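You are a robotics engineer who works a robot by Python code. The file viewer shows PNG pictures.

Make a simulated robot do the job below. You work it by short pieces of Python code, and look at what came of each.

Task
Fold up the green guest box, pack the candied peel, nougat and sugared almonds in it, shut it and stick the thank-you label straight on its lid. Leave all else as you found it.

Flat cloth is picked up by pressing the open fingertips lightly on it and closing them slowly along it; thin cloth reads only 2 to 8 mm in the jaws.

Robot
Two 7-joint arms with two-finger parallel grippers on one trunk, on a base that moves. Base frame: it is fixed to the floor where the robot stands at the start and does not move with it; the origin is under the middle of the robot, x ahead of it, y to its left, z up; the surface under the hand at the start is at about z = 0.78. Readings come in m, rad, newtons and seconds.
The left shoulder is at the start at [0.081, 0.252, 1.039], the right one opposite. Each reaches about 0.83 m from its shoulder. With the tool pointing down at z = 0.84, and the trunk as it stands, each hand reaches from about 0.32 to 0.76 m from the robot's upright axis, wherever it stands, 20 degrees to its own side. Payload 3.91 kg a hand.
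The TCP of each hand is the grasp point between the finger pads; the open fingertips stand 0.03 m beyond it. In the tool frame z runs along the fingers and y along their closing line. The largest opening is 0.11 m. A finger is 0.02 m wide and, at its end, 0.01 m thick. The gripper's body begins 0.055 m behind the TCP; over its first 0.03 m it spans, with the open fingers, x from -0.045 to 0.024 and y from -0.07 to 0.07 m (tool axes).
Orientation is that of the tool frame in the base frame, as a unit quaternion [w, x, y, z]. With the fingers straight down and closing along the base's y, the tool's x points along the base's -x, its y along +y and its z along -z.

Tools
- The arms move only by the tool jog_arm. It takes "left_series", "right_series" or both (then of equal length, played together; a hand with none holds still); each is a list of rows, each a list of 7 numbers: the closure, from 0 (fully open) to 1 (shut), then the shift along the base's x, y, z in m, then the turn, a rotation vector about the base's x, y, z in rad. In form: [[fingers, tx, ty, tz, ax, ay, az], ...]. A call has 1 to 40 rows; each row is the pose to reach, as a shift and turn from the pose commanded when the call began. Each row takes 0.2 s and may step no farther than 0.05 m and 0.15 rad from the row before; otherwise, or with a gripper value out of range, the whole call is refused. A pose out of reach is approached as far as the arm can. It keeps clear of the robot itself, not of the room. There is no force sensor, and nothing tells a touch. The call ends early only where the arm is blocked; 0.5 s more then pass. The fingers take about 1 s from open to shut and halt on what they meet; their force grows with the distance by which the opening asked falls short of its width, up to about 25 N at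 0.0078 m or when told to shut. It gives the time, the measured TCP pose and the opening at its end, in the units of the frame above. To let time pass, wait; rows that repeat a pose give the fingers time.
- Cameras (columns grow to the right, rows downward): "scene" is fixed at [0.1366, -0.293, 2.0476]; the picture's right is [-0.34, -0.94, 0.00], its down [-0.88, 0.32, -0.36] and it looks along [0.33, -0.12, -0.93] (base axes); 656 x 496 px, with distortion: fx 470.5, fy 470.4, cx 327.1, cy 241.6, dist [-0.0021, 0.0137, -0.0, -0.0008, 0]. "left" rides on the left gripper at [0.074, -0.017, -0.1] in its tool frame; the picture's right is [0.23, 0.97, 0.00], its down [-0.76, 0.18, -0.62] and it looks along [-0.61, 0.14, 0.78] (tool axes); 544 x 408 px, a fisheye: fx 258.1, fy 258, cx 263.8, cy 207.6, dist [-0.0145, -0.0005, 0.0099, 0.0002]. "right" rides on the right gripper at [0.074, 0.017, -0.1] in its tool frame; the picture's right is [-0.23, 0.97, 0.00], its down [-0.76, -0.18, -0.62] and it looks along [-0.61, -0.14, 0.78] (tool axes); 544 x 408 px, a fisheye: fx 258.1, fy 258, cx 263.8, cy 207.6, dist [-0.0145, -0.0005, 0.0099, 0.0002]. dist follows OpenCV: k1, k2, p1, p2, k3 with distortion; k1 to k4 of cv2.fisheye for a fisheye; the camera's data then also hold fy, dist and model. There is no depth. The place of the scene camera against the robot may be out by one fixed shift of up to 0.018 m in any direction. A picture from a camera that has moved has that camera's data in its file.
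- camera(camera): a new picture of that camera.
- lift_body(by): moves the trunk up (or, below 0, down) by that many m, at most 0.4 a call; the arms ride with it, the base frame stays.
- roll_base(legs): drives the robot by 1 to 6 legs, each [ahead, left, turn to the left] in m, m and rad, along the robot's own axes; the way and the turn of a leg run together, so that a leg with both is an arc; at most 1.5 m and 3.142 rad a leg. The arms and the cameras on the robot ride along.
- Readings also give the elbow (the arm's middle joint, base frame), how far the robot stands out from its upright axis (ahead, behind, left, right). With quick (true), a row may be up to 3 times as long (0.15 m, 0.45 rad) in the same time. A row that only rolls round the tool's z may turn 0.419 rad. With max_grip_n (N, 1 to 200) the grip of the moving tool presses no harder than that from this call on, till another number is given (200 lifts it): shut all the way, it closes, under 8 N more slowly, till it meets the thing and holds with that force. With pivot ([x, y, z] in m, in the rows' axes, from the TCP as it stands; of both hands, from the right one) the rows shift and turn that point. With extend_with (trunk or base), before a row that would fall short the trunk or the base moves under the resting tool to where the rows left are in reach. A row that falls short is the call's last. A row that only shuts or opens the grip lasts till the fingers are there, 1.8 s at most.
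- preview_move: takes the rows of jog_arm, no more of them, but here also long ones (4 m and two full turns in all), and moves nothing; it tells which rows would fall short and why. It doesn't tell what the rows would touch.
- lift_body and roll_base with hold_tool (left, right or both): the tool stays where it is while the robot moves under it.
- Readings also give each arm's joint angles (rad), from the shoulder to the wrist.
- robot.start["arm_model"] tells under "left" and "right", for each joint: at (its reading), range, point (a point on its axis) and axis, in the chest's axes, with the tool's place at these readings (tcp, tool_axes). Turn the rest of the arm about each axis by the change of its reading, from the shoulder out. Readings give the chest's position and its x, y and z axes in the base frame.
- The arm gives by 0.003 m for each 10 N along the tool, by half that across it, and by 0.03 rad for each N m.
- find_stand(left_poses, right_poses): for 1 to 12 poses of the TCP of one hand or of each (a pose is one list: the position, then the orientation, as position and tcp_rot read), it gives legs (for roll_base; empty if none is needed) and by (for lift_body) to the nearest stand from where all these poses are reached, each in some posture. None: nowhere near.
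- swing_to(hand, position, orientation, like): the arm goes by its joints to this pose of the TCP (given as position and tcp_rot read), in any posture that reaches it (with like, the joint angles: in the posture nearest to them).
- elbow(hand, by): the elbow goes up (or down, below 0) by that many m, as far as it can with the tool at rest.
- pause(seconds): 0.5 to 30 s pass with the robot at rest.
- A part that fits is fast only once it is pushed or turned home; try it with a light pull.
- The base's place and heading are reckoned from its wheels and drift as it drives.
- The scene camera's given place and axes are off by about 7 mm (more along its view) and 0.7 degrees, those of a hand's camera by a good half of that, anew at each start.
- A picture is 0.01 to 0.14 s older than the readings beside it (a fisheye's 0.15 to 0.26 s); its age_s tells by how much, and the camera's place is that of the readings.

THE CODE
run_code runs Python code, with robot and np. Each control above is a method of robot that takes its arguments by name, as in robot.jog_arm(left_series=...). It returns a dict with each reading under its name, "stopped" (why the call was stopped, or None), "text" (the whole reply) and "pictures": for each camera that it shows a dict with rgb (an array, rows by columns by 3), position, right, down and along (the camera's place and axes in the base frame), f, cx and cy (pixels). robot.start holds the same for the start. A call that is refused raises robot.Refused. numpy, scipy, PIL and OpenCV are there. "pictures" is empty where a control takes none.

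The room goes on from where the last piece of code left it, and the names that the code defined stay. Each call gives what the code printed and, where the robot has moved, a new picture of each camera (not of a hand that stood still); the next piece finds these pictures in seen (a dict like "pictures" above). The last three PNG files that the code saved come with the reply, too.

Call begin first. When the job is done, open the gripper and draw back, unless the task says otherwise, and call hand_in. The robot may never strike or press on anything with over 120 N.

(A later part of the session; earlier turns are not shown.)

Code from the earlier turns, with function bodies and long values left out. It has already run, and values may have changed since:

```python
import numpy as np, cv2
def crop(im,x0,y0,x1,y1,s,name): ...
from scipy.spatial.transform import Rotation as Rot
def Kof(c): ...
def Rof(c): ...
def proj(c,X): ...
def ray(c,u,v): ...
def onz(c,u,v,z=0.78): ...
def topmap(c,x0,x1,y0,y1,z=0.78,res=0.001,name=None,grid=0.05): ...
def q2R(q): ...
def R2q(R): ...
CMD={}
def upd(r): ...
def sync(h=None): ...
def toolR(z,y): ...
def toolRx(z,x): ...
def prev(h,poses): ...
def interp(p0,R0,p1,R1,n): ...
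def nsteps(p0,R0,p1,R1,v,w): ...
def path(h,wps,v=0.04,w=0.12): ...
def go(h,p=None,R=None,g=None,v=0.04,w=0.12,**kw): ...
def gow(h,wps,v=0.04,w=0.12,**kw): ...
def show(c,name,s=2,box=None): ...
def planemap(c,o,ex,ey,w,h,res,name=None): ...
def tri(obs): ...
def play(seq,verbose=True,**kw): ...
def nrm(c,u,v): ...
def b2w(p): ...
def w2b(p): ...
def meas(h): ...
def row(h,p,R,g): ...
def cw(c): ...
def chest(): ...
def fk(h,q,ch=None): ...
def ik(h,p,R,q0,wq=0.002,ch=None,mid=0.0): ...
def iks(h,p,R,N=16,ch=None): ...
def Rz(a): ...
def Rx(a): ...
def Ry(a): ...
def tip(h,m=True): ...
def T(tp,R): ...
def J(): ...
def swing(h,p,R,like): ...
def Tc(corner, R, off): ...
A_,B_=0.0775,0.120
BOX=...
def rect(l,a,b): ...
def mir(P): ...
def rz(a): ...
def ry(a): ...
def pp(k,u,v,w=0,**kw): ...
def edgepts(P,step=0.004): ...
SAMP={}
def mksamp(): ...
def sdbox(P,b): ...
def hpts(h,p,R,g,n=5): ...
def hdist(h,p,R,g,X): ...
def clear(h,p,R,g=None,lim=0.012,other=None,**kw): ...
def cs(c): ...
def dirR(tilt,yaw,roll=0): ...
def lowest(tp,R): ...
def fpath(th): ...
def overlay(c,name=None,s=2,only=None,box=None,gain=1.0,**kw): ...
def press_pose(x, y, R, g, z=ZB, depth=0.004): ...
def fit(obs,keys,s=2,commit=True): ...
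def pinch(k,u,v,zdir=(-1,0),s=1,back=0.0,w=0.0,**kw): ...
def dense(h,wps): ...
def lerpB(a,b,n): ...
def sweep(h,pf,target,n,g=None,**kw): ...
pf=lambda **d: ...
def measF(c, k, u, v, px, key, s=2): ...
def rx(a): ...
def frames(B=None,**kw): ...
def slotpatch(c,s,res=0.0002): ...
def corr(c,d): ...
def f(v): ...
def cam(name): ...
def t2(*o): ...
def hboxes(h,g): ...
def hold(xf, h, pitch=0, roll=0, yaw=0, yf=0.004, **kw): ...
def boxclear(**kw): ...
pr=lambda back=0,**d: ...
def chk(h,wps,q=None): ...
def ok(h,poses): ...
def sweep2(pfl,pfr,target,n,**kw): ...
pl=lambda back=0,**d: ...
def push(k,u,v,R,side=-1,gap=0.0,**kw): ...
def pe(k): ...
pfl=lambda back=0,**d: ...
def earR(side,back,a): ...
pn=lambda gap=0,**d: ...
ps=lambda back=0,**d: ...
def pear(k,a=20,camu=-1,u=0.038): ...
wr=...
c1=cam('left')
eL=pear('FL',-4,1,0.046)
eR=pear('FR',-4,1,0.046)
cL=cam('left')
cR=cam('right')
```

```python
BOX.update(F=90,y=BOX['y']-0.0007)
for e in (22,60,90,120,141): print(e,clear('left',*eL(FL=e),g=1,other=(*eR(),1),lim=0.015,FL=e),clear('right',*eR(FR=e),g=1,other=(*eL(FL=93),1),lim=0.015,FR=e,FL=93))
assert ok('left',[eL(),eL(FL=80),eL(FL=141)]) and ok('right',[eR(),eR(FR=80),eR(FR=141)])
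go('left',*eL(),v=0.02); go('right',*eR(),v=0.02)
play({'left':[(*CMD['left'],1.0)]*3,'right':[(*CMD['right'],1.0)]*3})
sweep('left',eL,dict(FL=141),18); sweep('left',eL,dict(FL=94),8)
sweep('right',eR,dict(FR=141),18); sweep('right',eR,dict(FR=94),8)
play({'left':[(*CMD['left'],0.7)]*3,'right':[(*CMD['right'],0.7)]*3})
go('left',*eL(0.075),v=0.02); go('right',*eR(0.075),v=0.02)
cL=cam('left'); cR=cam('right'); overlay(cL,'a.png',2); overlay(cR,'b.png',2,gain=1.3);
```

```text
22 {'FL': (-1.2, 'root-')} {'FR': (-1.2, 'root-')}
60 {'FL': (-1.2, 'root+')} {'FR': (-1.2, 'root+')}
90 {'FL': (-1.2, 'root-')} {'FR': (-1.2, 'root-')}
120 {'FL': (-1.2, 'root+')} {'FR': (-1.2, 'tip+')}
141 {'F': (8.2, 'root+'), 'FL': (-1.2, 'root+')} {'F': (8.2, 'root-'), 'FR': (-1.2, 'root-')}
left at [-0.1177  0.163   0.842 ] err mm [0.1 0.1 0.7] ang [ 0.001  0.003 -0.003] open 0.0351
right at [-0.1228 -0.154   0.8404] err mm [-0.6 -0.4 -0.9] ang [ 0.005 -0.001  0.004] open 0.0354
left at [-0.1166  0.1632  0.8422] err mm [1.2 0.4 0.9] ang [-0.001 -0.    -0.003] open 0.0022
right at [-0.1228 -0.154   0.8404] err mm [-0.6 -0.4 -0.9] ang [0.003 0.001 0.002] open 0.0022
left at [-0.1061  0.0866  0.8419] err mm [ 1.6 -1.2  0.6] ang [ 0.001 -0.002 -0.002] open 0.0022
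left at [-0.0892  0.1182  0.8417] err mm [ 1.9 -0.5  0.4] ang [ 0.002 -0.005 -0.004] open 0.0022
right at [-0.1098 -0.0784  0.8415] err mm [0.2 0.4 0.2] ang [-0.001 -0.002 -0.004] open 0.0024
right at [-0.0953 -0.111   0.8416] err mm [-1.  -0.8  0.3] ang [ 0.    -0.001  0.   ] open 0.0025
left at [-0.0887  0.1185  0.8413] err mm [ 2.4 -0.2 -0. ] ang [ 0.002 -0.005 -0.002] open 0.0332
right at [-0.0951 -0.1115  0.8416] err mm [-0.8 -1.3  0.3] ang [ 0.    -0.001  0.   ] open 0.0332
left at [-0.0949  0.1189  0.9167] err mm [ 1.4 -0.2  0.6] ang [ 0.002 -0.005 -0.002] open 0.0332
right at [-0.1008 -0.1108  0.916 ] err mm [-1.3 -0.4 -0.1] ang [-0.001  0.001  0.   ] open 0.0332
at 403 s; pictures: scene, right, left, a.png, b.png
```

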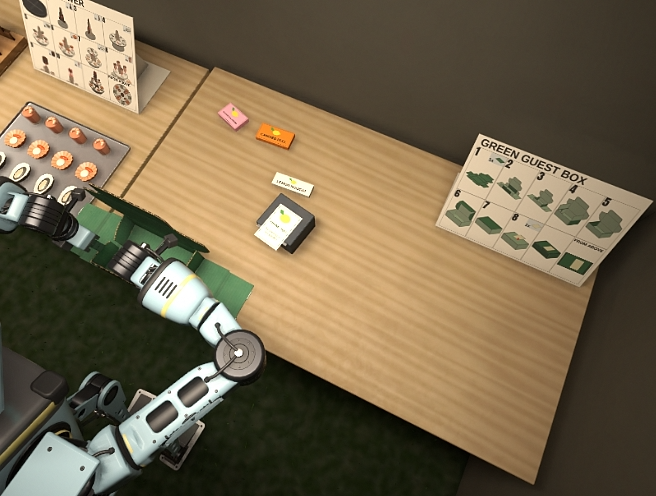

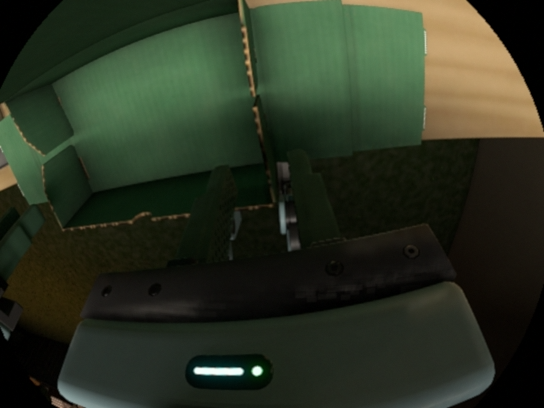

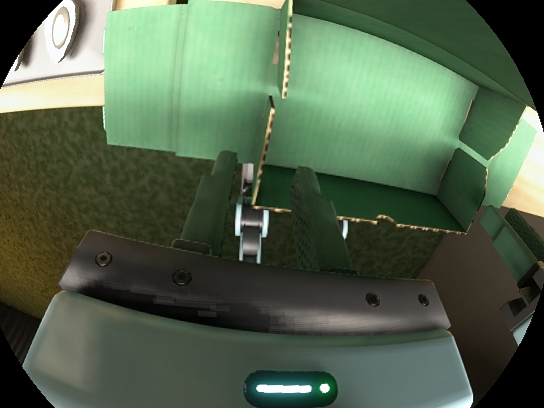

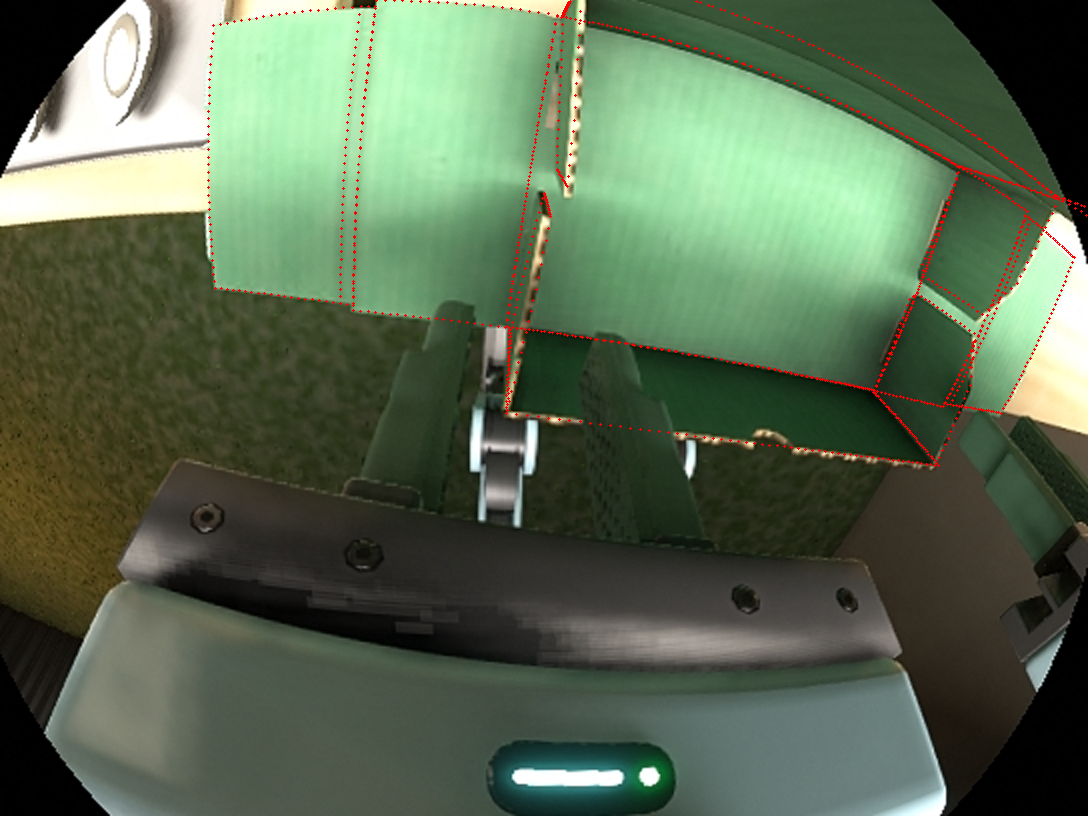

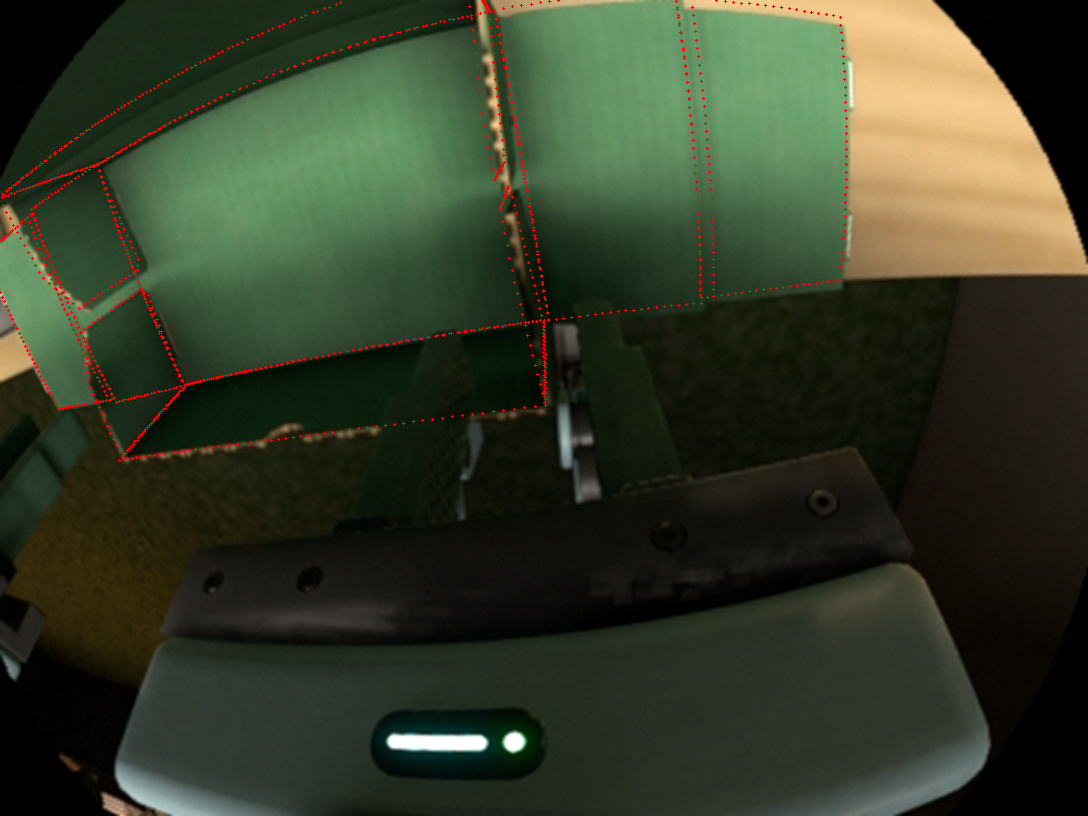

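```python
BOX.update(F=90,FL=93,FR=93,KR=93,x=BOX['x']-0.0005,y=BOX['y']-0.0005)
def touch(h,k,u,v,R,side=-1,g=1.0,gap=0.0,**kw):
    """slide the hand along the panel normal until it touches panel k"""
    o,Rk=frames(**kw)[k]; nn=Rk[:,2]*side; X=SAMP[k]@Rk.T+o; d=0.06
    for i in range(30):
        p=T(o+Rk@np.array([u,v,0])+nn*d,R); dist=hdist(h,p,R,g,X)[0]-0.0014
        if abs(dist)<1e-4: break
        d-=dist*0.9
    return p+nn*gap,R
sB=hold(-0.168,0,0,0,0,yf=0.002)
Rp=dirR(72,35)
for S in (0,15,30,50,70,90):
    d=dict(sB,SR=S); p,R=touch('right','SR',0.062,-0.060,Rp,**d); print(S,p+R.apply([0,0,.03]),clear('right',p,R,g=1,other=(*pfl(**d),1),**d))
chk('right',[touch('right','SR',0.062,-0.060,Rp,**dict(sB,SR=S)) for S in (0,45,90)],q=[1.3,0.6,-1.9,2.2,-0.2,-1.2,1.8]);
```

```text
0 [-0.1505 -0.18    0.7602] {'SR': (0.2, 'root-'), 'RR': (-0.3, 'root-'), 'IR': (-0.6, 'root-'), 'table': 9.2}
15 [-0.1505 -0.1821  0.7818] {'SR': (0.3, 'tip+'), 'RR': (1.6, 'root-'), 'IR': (1.6, 'root-'), 'table': 11.9}
30 [-0.1505 -0.179   0.7997] {'SR': (0.3, 'tip+'), 'RR': (4.2, 'tip+'), 'IR': (5.9, 'root-')}
50 [-0.1505 -0.1688  0.8197] {'SR': (0.3, 'tip+'), 'RR': (6.8, 'tip+'), 'IR': (11.1, 'tip+')}
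70 [-0.1505 -0.1517  0.8351] {'SR': (0.2, 'tip+'), 'RR': (7.4, 'tip+')}
90 [-0.1505 -0.1287  0.8434] {'F': (9.2, 'tip+'), 'FR': (3.4, 'tip+'), 'SR': (0.3, 'tip+'), 'RR': (6.5, 'tip+')}
[ 1.36  1.06 -2.04  2.18 -1.08 -0.84  2.03] 0.0 0.0 elb [-0.35 -0.55  1.01] wr [-0.32 -0.3   0.83]
[ 1.46  1.13 -2.04  2.35 -0.91 -0.84  1.87] 0.0 0.0 elb [-0.36 -0.56  1.03] wr [-0.32 -0.29  0.88]
[ 1.51  1.   -2.02  2.43 -0.72 -0.97  1.72] 0.0 0.0 elb [-0.32 -0.54  1.02] wr [-0.32 -0.25  0.91]
at 403 s; pictures: none, as the robot has not moved
```

```python
go('right',[-0.15,-0.16,0.98],dirR(0,120),1.0); go('right',[-0.15,-0.20,0.98],dirR(0,35),1.0)
go('left',[-0.15,0.10,0.95],dirR(0,-130),0.7); gow('left',[(*pfl(0.08),0.7),(*pfl(),0.7)],v=0.025); go('left',g=1.0)
sweep('left',pfl,sB,5)
Rn=dirR(35,35)
pn=lambda gap=0,**d: touch('right','lid',0.08,-0.10,Rn,side=1,gap=gap,**d)
wp=[pn(0.03),pn(0.0)]; wp2=[pn(K=k,lid=l) for k,l in((87,-2),(84,-4),(81,-7),(77,-10))]
print([x for x in [clear('right',p,R) for p,R,g in path('right',wp,0.02)] if x],clear('right',*wp2[-1],K=77,lid=-10))
assert ok('right',wp+wp2)
gow('right',wp,v=0.03); gow('right',wp2,v=0.01); gow('right',wp2[::-1]+[pn(0.03)],v=0.008)
BOX.update(K=88,lid=-2)
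p0,R0=touch('right','SR',0.062,-0.060,Rp,gap=0.006)
wp=[(np.array([-0.15,-0.2,0.95]),dirR(30,35)),(p0+[-0.045,0,0.06],Rp),(p0+[-0.045,0,0],Rp),(p0,Rp)]
print([x for x in [clear('right',p,R) for p,R,g in path('right',wp,0.02)] if x]); print(ok('right',wp))
overlay(cam('scene'),'c.png',4,box=(40,140,320,360));
```

```text
right at [-0.1513 -0.16    0.9798] err mm [-1.3 -0.  -0.2] ang [ 0.005 -0.005  0.006] open 0.0
right at [-0.1512 -0.2009  0.9785] err mm [-1.2 -0.9 -1.5] ang [-0.003 -0.005  0.005] open 0.0
left at [-0.1492  0.1014  0.9497] err mm [ 0.8  1.4 -0.3] ang [ 0.004 -0.001 -0.003] open 0.0332
left at [-0.1347  0.0443  0.8414] err mm [ 1.8 -0.   0. ] ang [ 0.006  0.004 -0.004] open 0.0332
left at [-0.1348  0.0442  0.8414] err mm [ 1.6 -0.2  0. ] ang [ 0.008  0.003 -0.002] open 0.0024
left at [-0.166   0.0433  0.8417] err mm [2.  1.3 0.3] ang [ 0.009  0.001 -0.007] open 0.0025
[{'lid': (0.2, 'tip-'), 'DR': (4.1, 'tip-')}] {'lid': (0.2, 'tip-'), 'DR': (3.0, 'tip-')}
right at [-0.0402 -0.1089  0.9656] err mm [-0.8 -1.   0.6] ang [ 0.    -0.004  0.005] open 0.0
right at [ 0.0128 -0.1092  0.9599] err mm [-0.6 -1.3 -0.3] ang [ 0.    -0.004  0.005] open 0.0
right at [-0.0703 -0.1083  0.9643] err mm [-0.9 -0.4 -0.7] ang [ 0.001 -0.007  0.005] open 0.0
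[{'SR': (11.1, 'tip-')}, {'SR': (5.9, 'root-'), 'RR': (5.4, 'root-'), 'IR': (5.0, 'root-'), 'table': 9.2}]
right hand would fall short: row 2, 3, 4 (row 2: joint 4 at its end (1 is at the shoulder); short by 0.142 m and 0.733 rad; another posture of the arm reaches the last pose; with extend_with the robot looks for a place from which the rows are in reach)
False
at 422 s; pictures: scene, right, left, c.png
```

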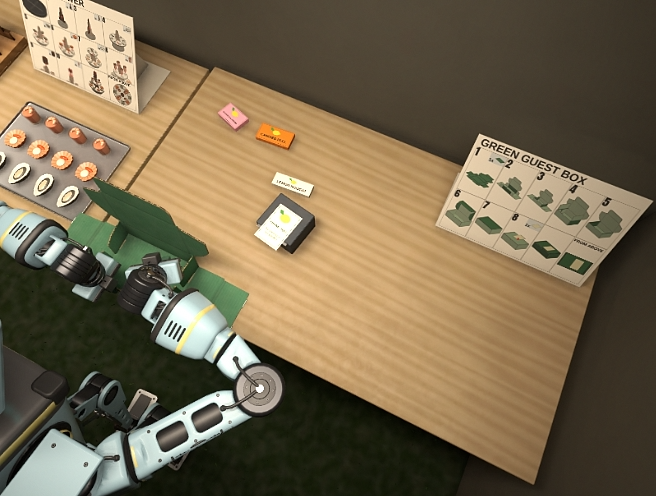

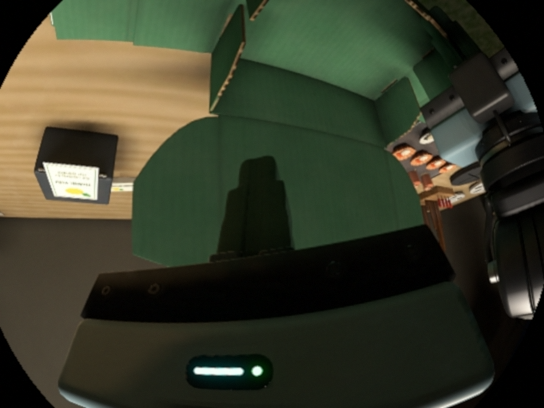

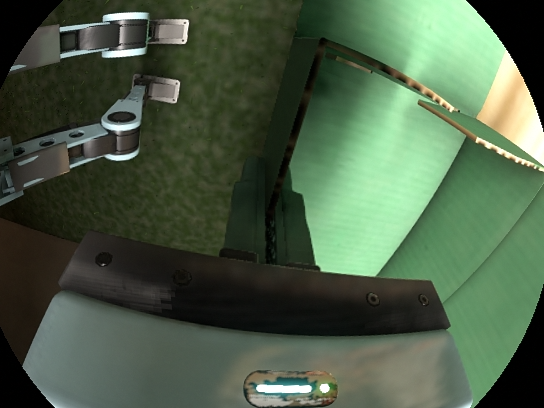

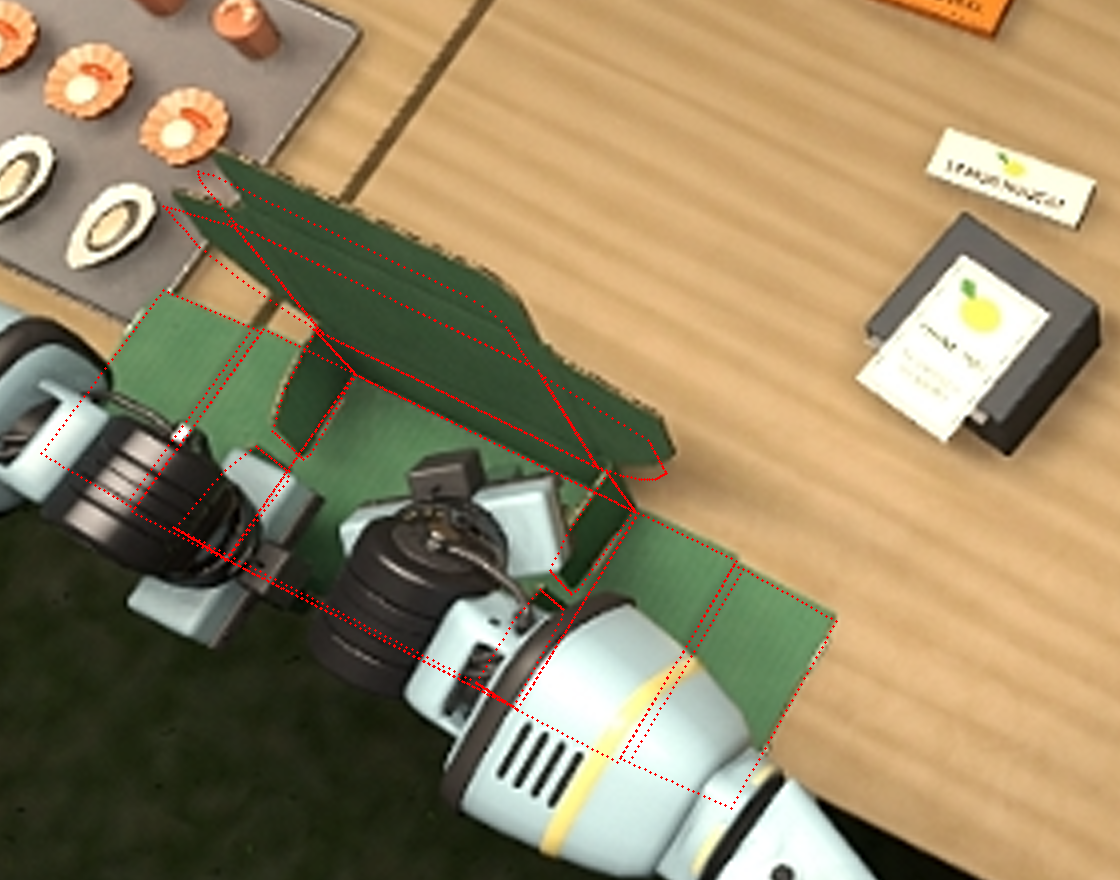

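```python
BOX.update(K=87,lid=-4)
wp=[(np.array([-0.14,-0.2,0.93]),dirR(15,35)),(T([-0.195,-0.22,0.81],dirR(15,35)),dirR(15,35)),(T([-0.195,-0.20,0.755],dirR(40,35)),dirR(40,35)),(p0+[-0.035,0,-0.004],Rp),(p0,Rp)]
print([x for x in [clear('right',p,R) for p,R,g in path('right',wp,0.01)] if x]); print(ok('right',wp+[touch('right','SR',0.062,-0.060,Rp,SR=S) for S in (30,60,90)]))
```

```text
[{'SR': (9.9, 'root-'), 'RR': (9.5, 'root-'), 'IR': (9.5, 'root-')}, {'SR': (5.9, 'root-'), 'RR': (5.4, 'root-'), 'IR': (5.0, 'root-'), 'table': 9.2}]
True
at 422 s; pictures: scene
```

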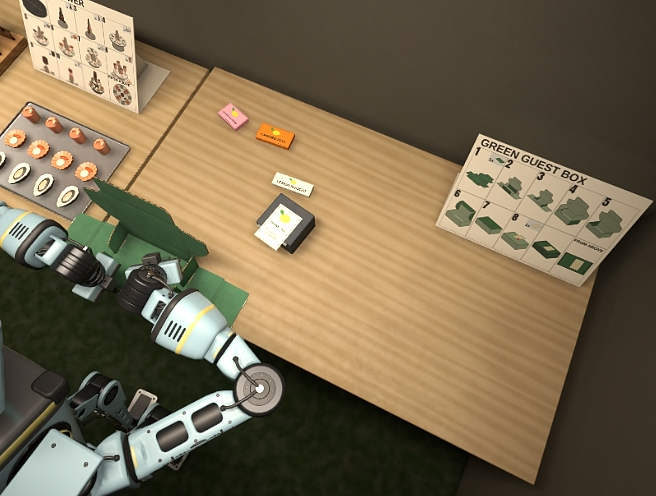

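```python
gow('right',wp,v=0.03); J()
pS=lambda gap=0,**d: touch('right','SR',0.062,-0.060,Rp,gap=gap,**d)
go('right',*pS(),v=0.01)
sweep('right',pS,dict(SR=70),12); J()
overlay(cam('right'),'a.png',2,gain=1.5); overlay(cam('scene'),'c.png',4,box=(40,140,320,360));
```

```text
right at [-0.1736 -0.1967  0.7629] err mm [ 0.2 -0.4 -0.6] ang [-0.001 -0.008 -0.003] open 0.0
L [ 1.829  0.442 -1.691  2.046  1.309 -1.48   0.063] [-0.1737  0.351   1.0702] 
R [ 0.82   1.094 -1.426  2.154 -1.1   -0.609  1.864] [-0.4209 -0.5508  0.9717]
right at [-0.1745 -0.1968  0.7701] err mm [-0.6 -0.4  0.6] ang [-0.003 -0.003 -0.004] open 0.0
right at [-0.1738 -0.1703  0.8436] err mm [ 0.1 -2.2 -0.8] ang [-0.003 -0.006 -0.006] open 0.0
L [ 1.827  0.445 -1.688  2.047  1.309 -1.473  0.059] [-0.1728  0.3497  1.0671] 
R [ 0.969  1.126 -1.457  2.407 -0.716 -0.73   1.532] [-0.4024 -0.5582  0.9882]
at 430 s; pictures: scene, right, a.png, c.png
```

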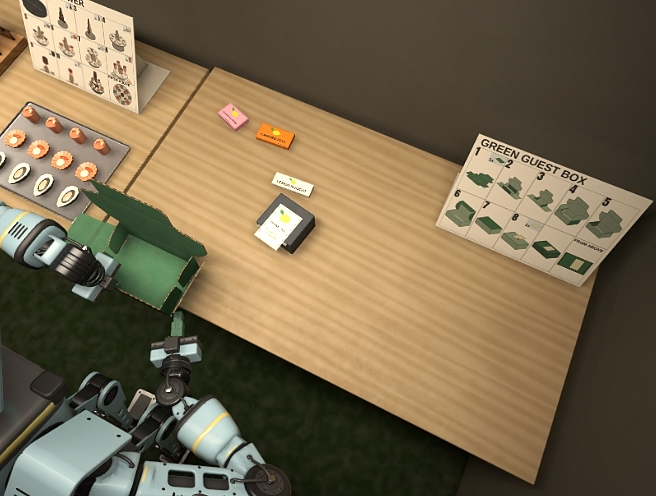

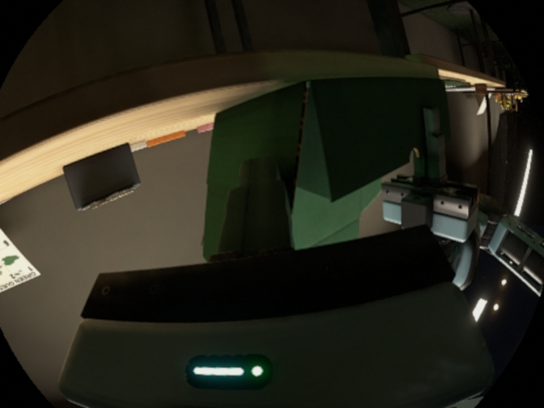

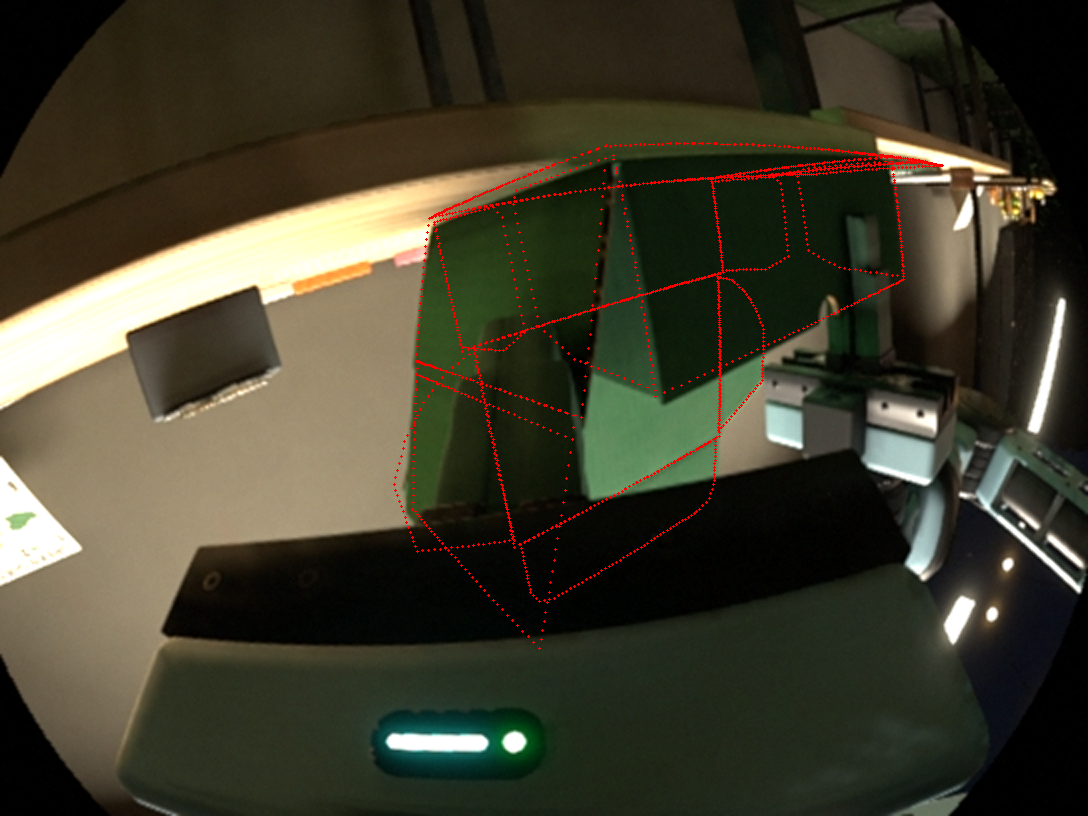

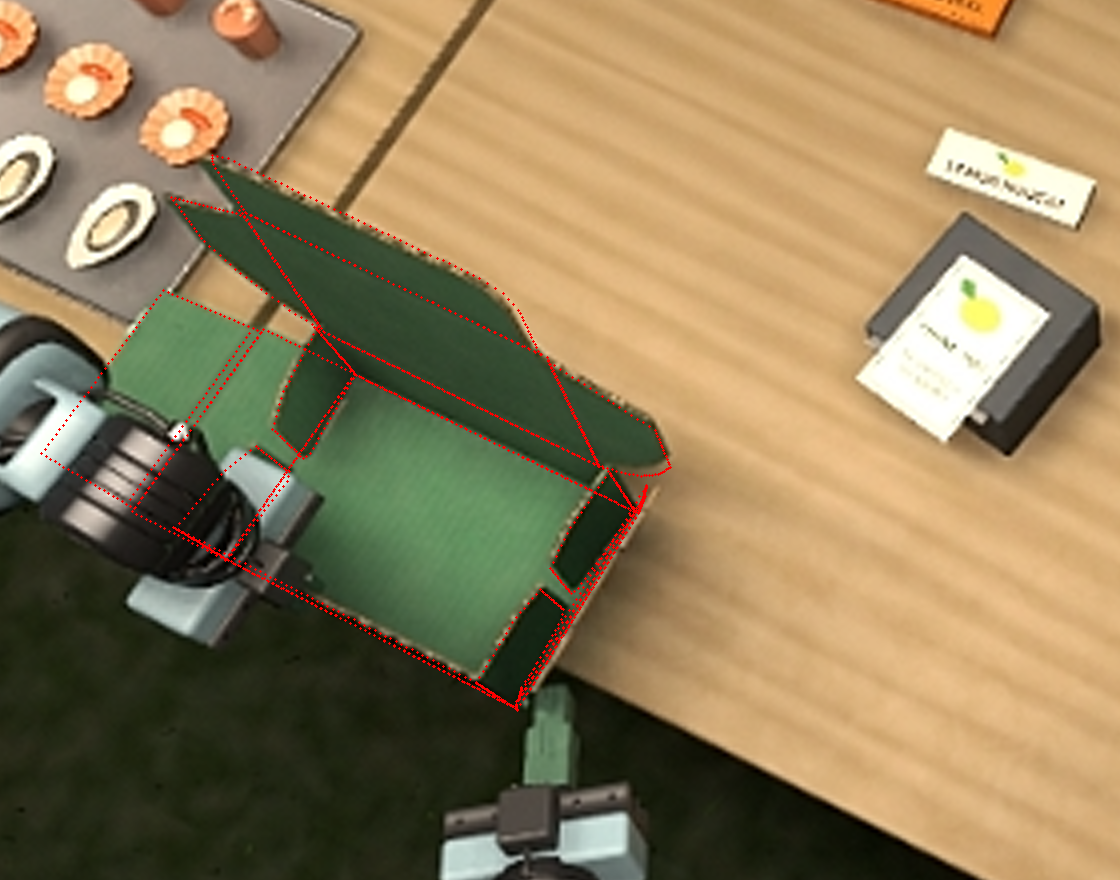

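```python
sweep('right',pS,dict(SR=90),5); c1=cam('right'); s1_=cam('scene')
sweep('right',pS,dict(SR=52),7); go('right',*pS(0.015),v=0.01)
overlay(c1,'a.png',2,gain=1.5,SR=90); overlay(cam('right'),'b.png',2,gain=1.5,SR=60); overlay(s1_,'c.png',4,box=(40,140,320,360),SR=90);
```

```text
right at [-0.1739 -0.1463  0.8521] err mm [ 0.  -1.3 -0.6] ang [-0.002 -0.005 -0.004] open 0.0
right at [-0.1745 -0.185   0.8304] err mm [-0.6 -1.1 -0.2] ang [-0.003 -0.006 -0.006] open 0.0
right at [-0.1741 -0.1981  0.8216] err mm [-0.2 -2.3  0.2] ang [-0.002 -0.005 -0.004] open 0.0
at 434 s; pictures: scene, right, a.png, b.png, c.png
```

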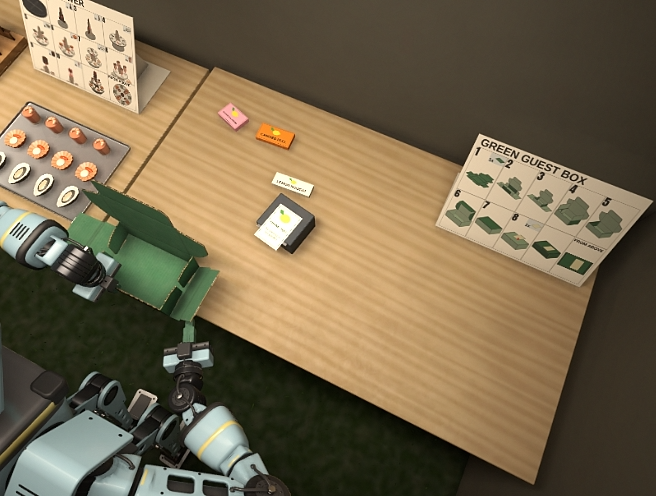

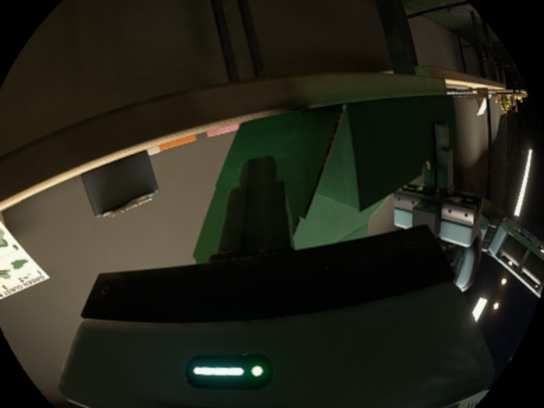

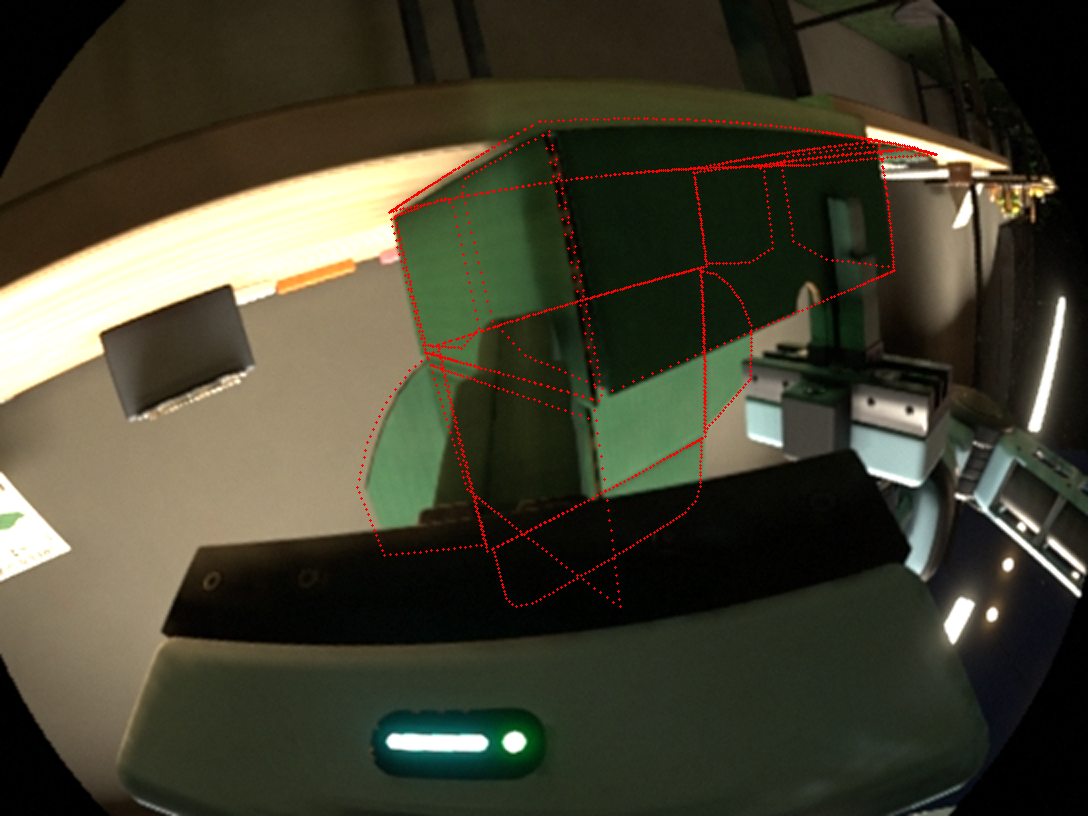

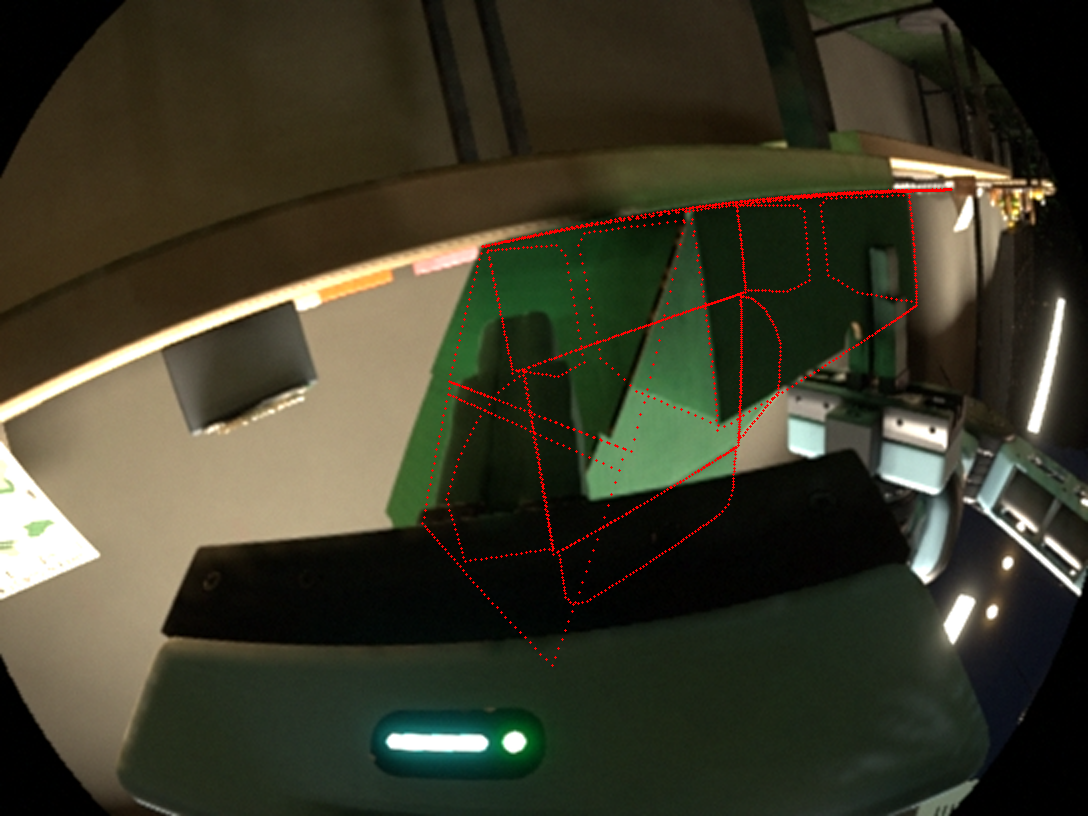

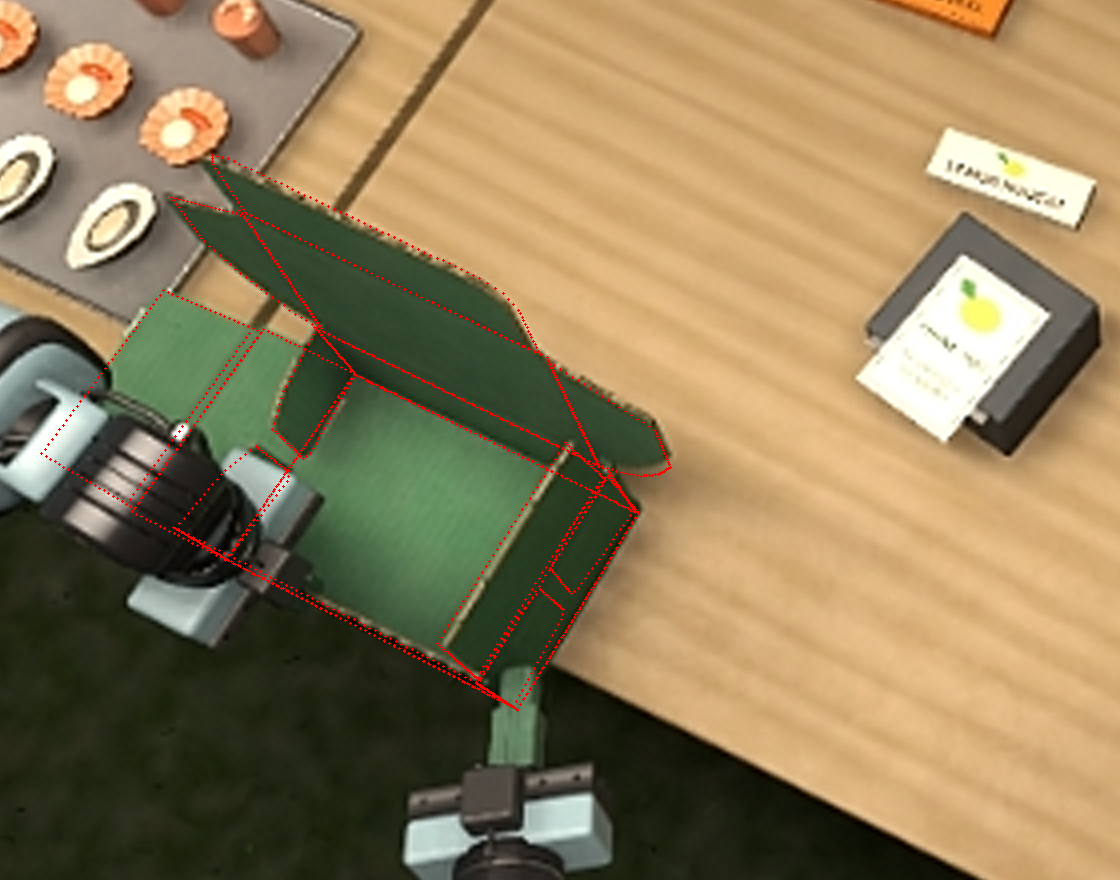

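```python
BOX.update(SR=52,K=88,lid=-3)
p0,R0=CMD['right']
wp=[(p0+[-0.01,-0.09,-0.02],dirR(60,35)),(np.array([-0.2,-0.33,0.85]),dirR(25,20)),(np.array([-0.15,-0.33,0.93]),dirR(0,0))]
print([x for x in [clear('right',p,R) for p,R,g in path('right',wp,0.02)] if x]); assert ok('right',wp)
gow('right',wp,v=0.03)
sweep('left',pfl,hold(-0.125,0,0,0,0,yf=0.002),5)
def sidepose(side,P,Q,xr=-0.015):
    """P, Q: (s,z) of the inner and the outer finger's tip edge; s inward from the side crease"""
    sg=1 if side=='L' else -1; o,Rk=frames()['base']
    W=lambda a:o+Rk@np.array([xr,sg*(B_-a[0]),a[1]])
    Pw,Qw=W(P),W(Q); d=Pw-Qw; w=np.linalg.norm(d); yv=d/w
    x=-Rk[:,0]; y=yv*(-sg); z=np.cross(x,y); R=Rot.from_matrix(np.array([x,y,z]).T)
    return T((Pw+Qw)/2,R),R,float(np.clip(1-w/0.11,0,1))
def Pof(phi,r=0.048,S=90):
    f=np.radians(phi); P=np.array([0,0.080])+0.007*np.array([np.sin(f/2),np.cos(f/2)])+r*np.array([np.sin(f),np.cos(f)])+0.0014*np.array([-np.cos(f),np.sin(f)])
    a=np.radians(90-S); return np.array([P[0]*np.cos(a)-P[1]*np.sin(a),P[0]*np.sin(a)+P[1]*np.cos(a)])
W0=0.066; SQ=-0.002
def rollpose(side,phi,**k):
    P=Pof(phi)
    if phi<=95: Q=np.array([SQ,P[1]-np.sqrt(W0**2-(P[0]-SQ)**2)])
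    else:
        b=np.radians(np.interp(phi,[95,130,160,180],[33,14,3,0])); Q=np.array([SQ,P[1]-(P[0]-SQ)*np.tan(b)])
    return sidepose(side,P,Q,**k)
def risepose(side,S,gap=0,**k):
    P=Pof(15*np.clip((S-50)/40,0,1),S=S)-[gap,0]; d=Pof(15); dq=np.array([SQ,d[1]-np.sqrt(W0**2-(d[0]-SQ)**2)])-d
    return sidepose(side,P,P+dq,**k)
for S in (52,70,90):
    p,R,g=risepose('R',S); ph=15*(S-50)/40; print(S,round(g,3),clear('right',p,R,g,SR=S,RR=ph/2,IR=ph/2))
for ph in (15,45,70,95,110,130,150,165,180):
    p,R,g=rollpose('R',ph); print(ph,round(g,3),np.round(R.apply([0,0,1]),2),clear('right',p,R,g,lim=0.008,SR=90,RR=ph/2,IR=ph/2))
wp=[risepose('R',52,0.02)]; wp=[(wp[0][0]+[0,-0.02,0.03],wp[0][1],wp[0][2])]+wp
print([x for x in [clear('right',p,R,g) for p,R,g in path('right',wp,0.02)] if x])
print(ok('right',wp+[risepose('R',90),rollpose('R',95),rollpose('R',180)]))
```

```text
[]
right at [-0.1501 -0.3296  0.9298] err mm [-0.1  0.4 -0.2] ang [0.002 0.001 0.007] open 0.0
left at [-0.1232  0.0418  0.8427] err mm [ 1.8 -0.2  1.3] ang [ 0.01   0.003 -0.005] open 0.0025
52 0.4 {'IR': (-4.9, 'tip+')}
70 0.4 {'IR': (-3.3, 'tip+')}
90 0.4 {'FR': (6.0, 'tip-'), 'SR': (1.0, 'tip-'), 'RR': (9.8, 'tip-'), 'IR': (0.2, 'tip+')}
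15 0.4 [ 0.    0.98 -0.21] {'FR': (6.0, 'tip-'), 'SR': (1.0, 'tip-'), 'IR': (0.2, 'tip+')}
45 0.4 [ 0.    0.82 -0.57] {'FR': (6.3, 'tip-'), 'SR': (1.0, 'tip-'), 'IR': (0.2, 'tip+')}
70 0.4 [ 0.    0.64 -0.77] {'FR': (6.0, 'tip-'), 'SR': (1.1, 'tip-'), 'IR': (0.2, 'tip+')}
95 0.4 [ 0.    0.55 -0.83] {'FR': (6.1, 'tip-'), 'SR': (1.4, 'tip-'), 'IR': (0.2, 'tip+')}
110 0.466 [ 0.    0.42 -0.91] {'FR': (6.1, 'tip-'), 'SR': (0.8, 'tip-'), 'IR': (0.2, 'tip+')}
130 0.569 [ 0.    0.24 -0.97] {'FR': (6.1, 'tip-'), 'SR': (1.3, 'tip-'), 'IR': (0.2, 'tip+')}
150 0.689 [ 0.    0.12 -0.99] {'FR': (6.0, 'tip-'), 'SR': (1.0, 'tip-'), 'RR': (5.8, 'root-'), 'IR': (0.2, 'tip+')}
165 0.793 [ 0.    0.04 -1.  ] {'FR': (6.1, 'tip-'), 'SR': (0.9, 'tip-'), 'RR': (2.6, 'root-'), 'IR': (0.2, 'tip+')}
180 0.905 [ 0.  0. -1.] {'FR': (0.9, 'tip+'), 'SR': (0.8, 'root-'), 'RR': (0.2, 'root+'), 'IR': (0.2, 'tip+')}
[{'IR': (9.5, 'tip+')}, {'IR': (7.7, 'tip+')}]
True
at 439 s; pictures: scene, right, left
```

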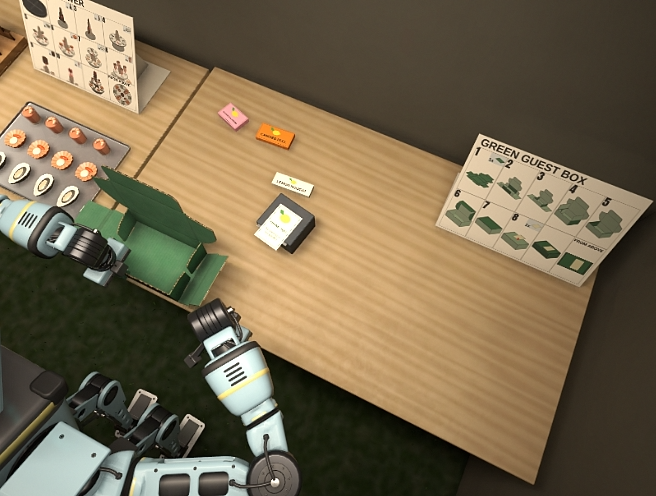

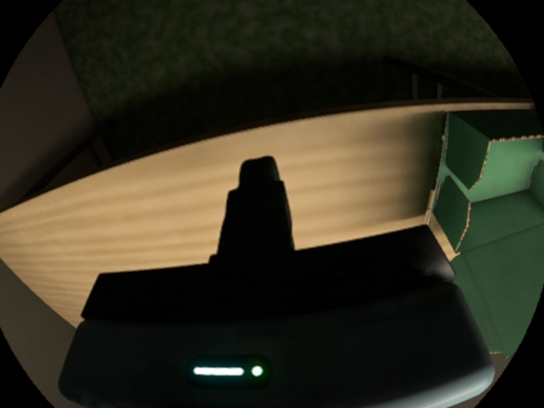

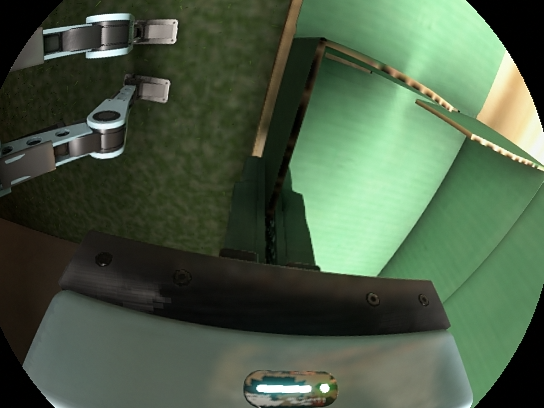

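```python
go('left',g=0.85); go('left',g=1.0)
gow('right',wp,v=0.03); J(); cR=cam('right'); overlay(cR,'a.png',2,gain=1.4)
gow('right',[risepose('R',S) for S in np.linspace(50,90,9)],v=0.012)
BOX.update(SR=90,RR=7.5,IR=7.5)
overlay(cam('right'),'b.png',2,gain=1.4); overlay(cam('scene'),'c.png',4,box=(40,140,320,360));
```

```text
left at [-0.1233  0.0418  0.8428] err mm [ 1.7 -0.2  1.4] ang [ 0.012  0.002 -0.005] open 0.0166
left at [-0.1233  0.0418  0.8428] err mm [ 1.7 -0.2  1.4] ang [ 0.009  0.001 -0.005] open 0.0024
right at [-0.0632 -0.2567  0.861 ] err mm [-0.7  1.3 -0.5] ang [ 0.001 -0.004  0.001] open 0.0664
L [ 1.85   0.422 -1.682  1.899  1.347 -1.459 -0.066] [-0.172   0.342   1.0734] 
R [ 1.119  0.967 -0.946  1.466  2.55  -1.155 -0.161] [-0.3473 -0.5268  0.9819]
right at [-0.063  -0.1435  0.8884] err mm [-0.5 -1.2 -0.8] ang [-0.    -0.005 -0.002] open 0.066
at 447 s; pictures: scene, right, a.png, b.png, c.png
```

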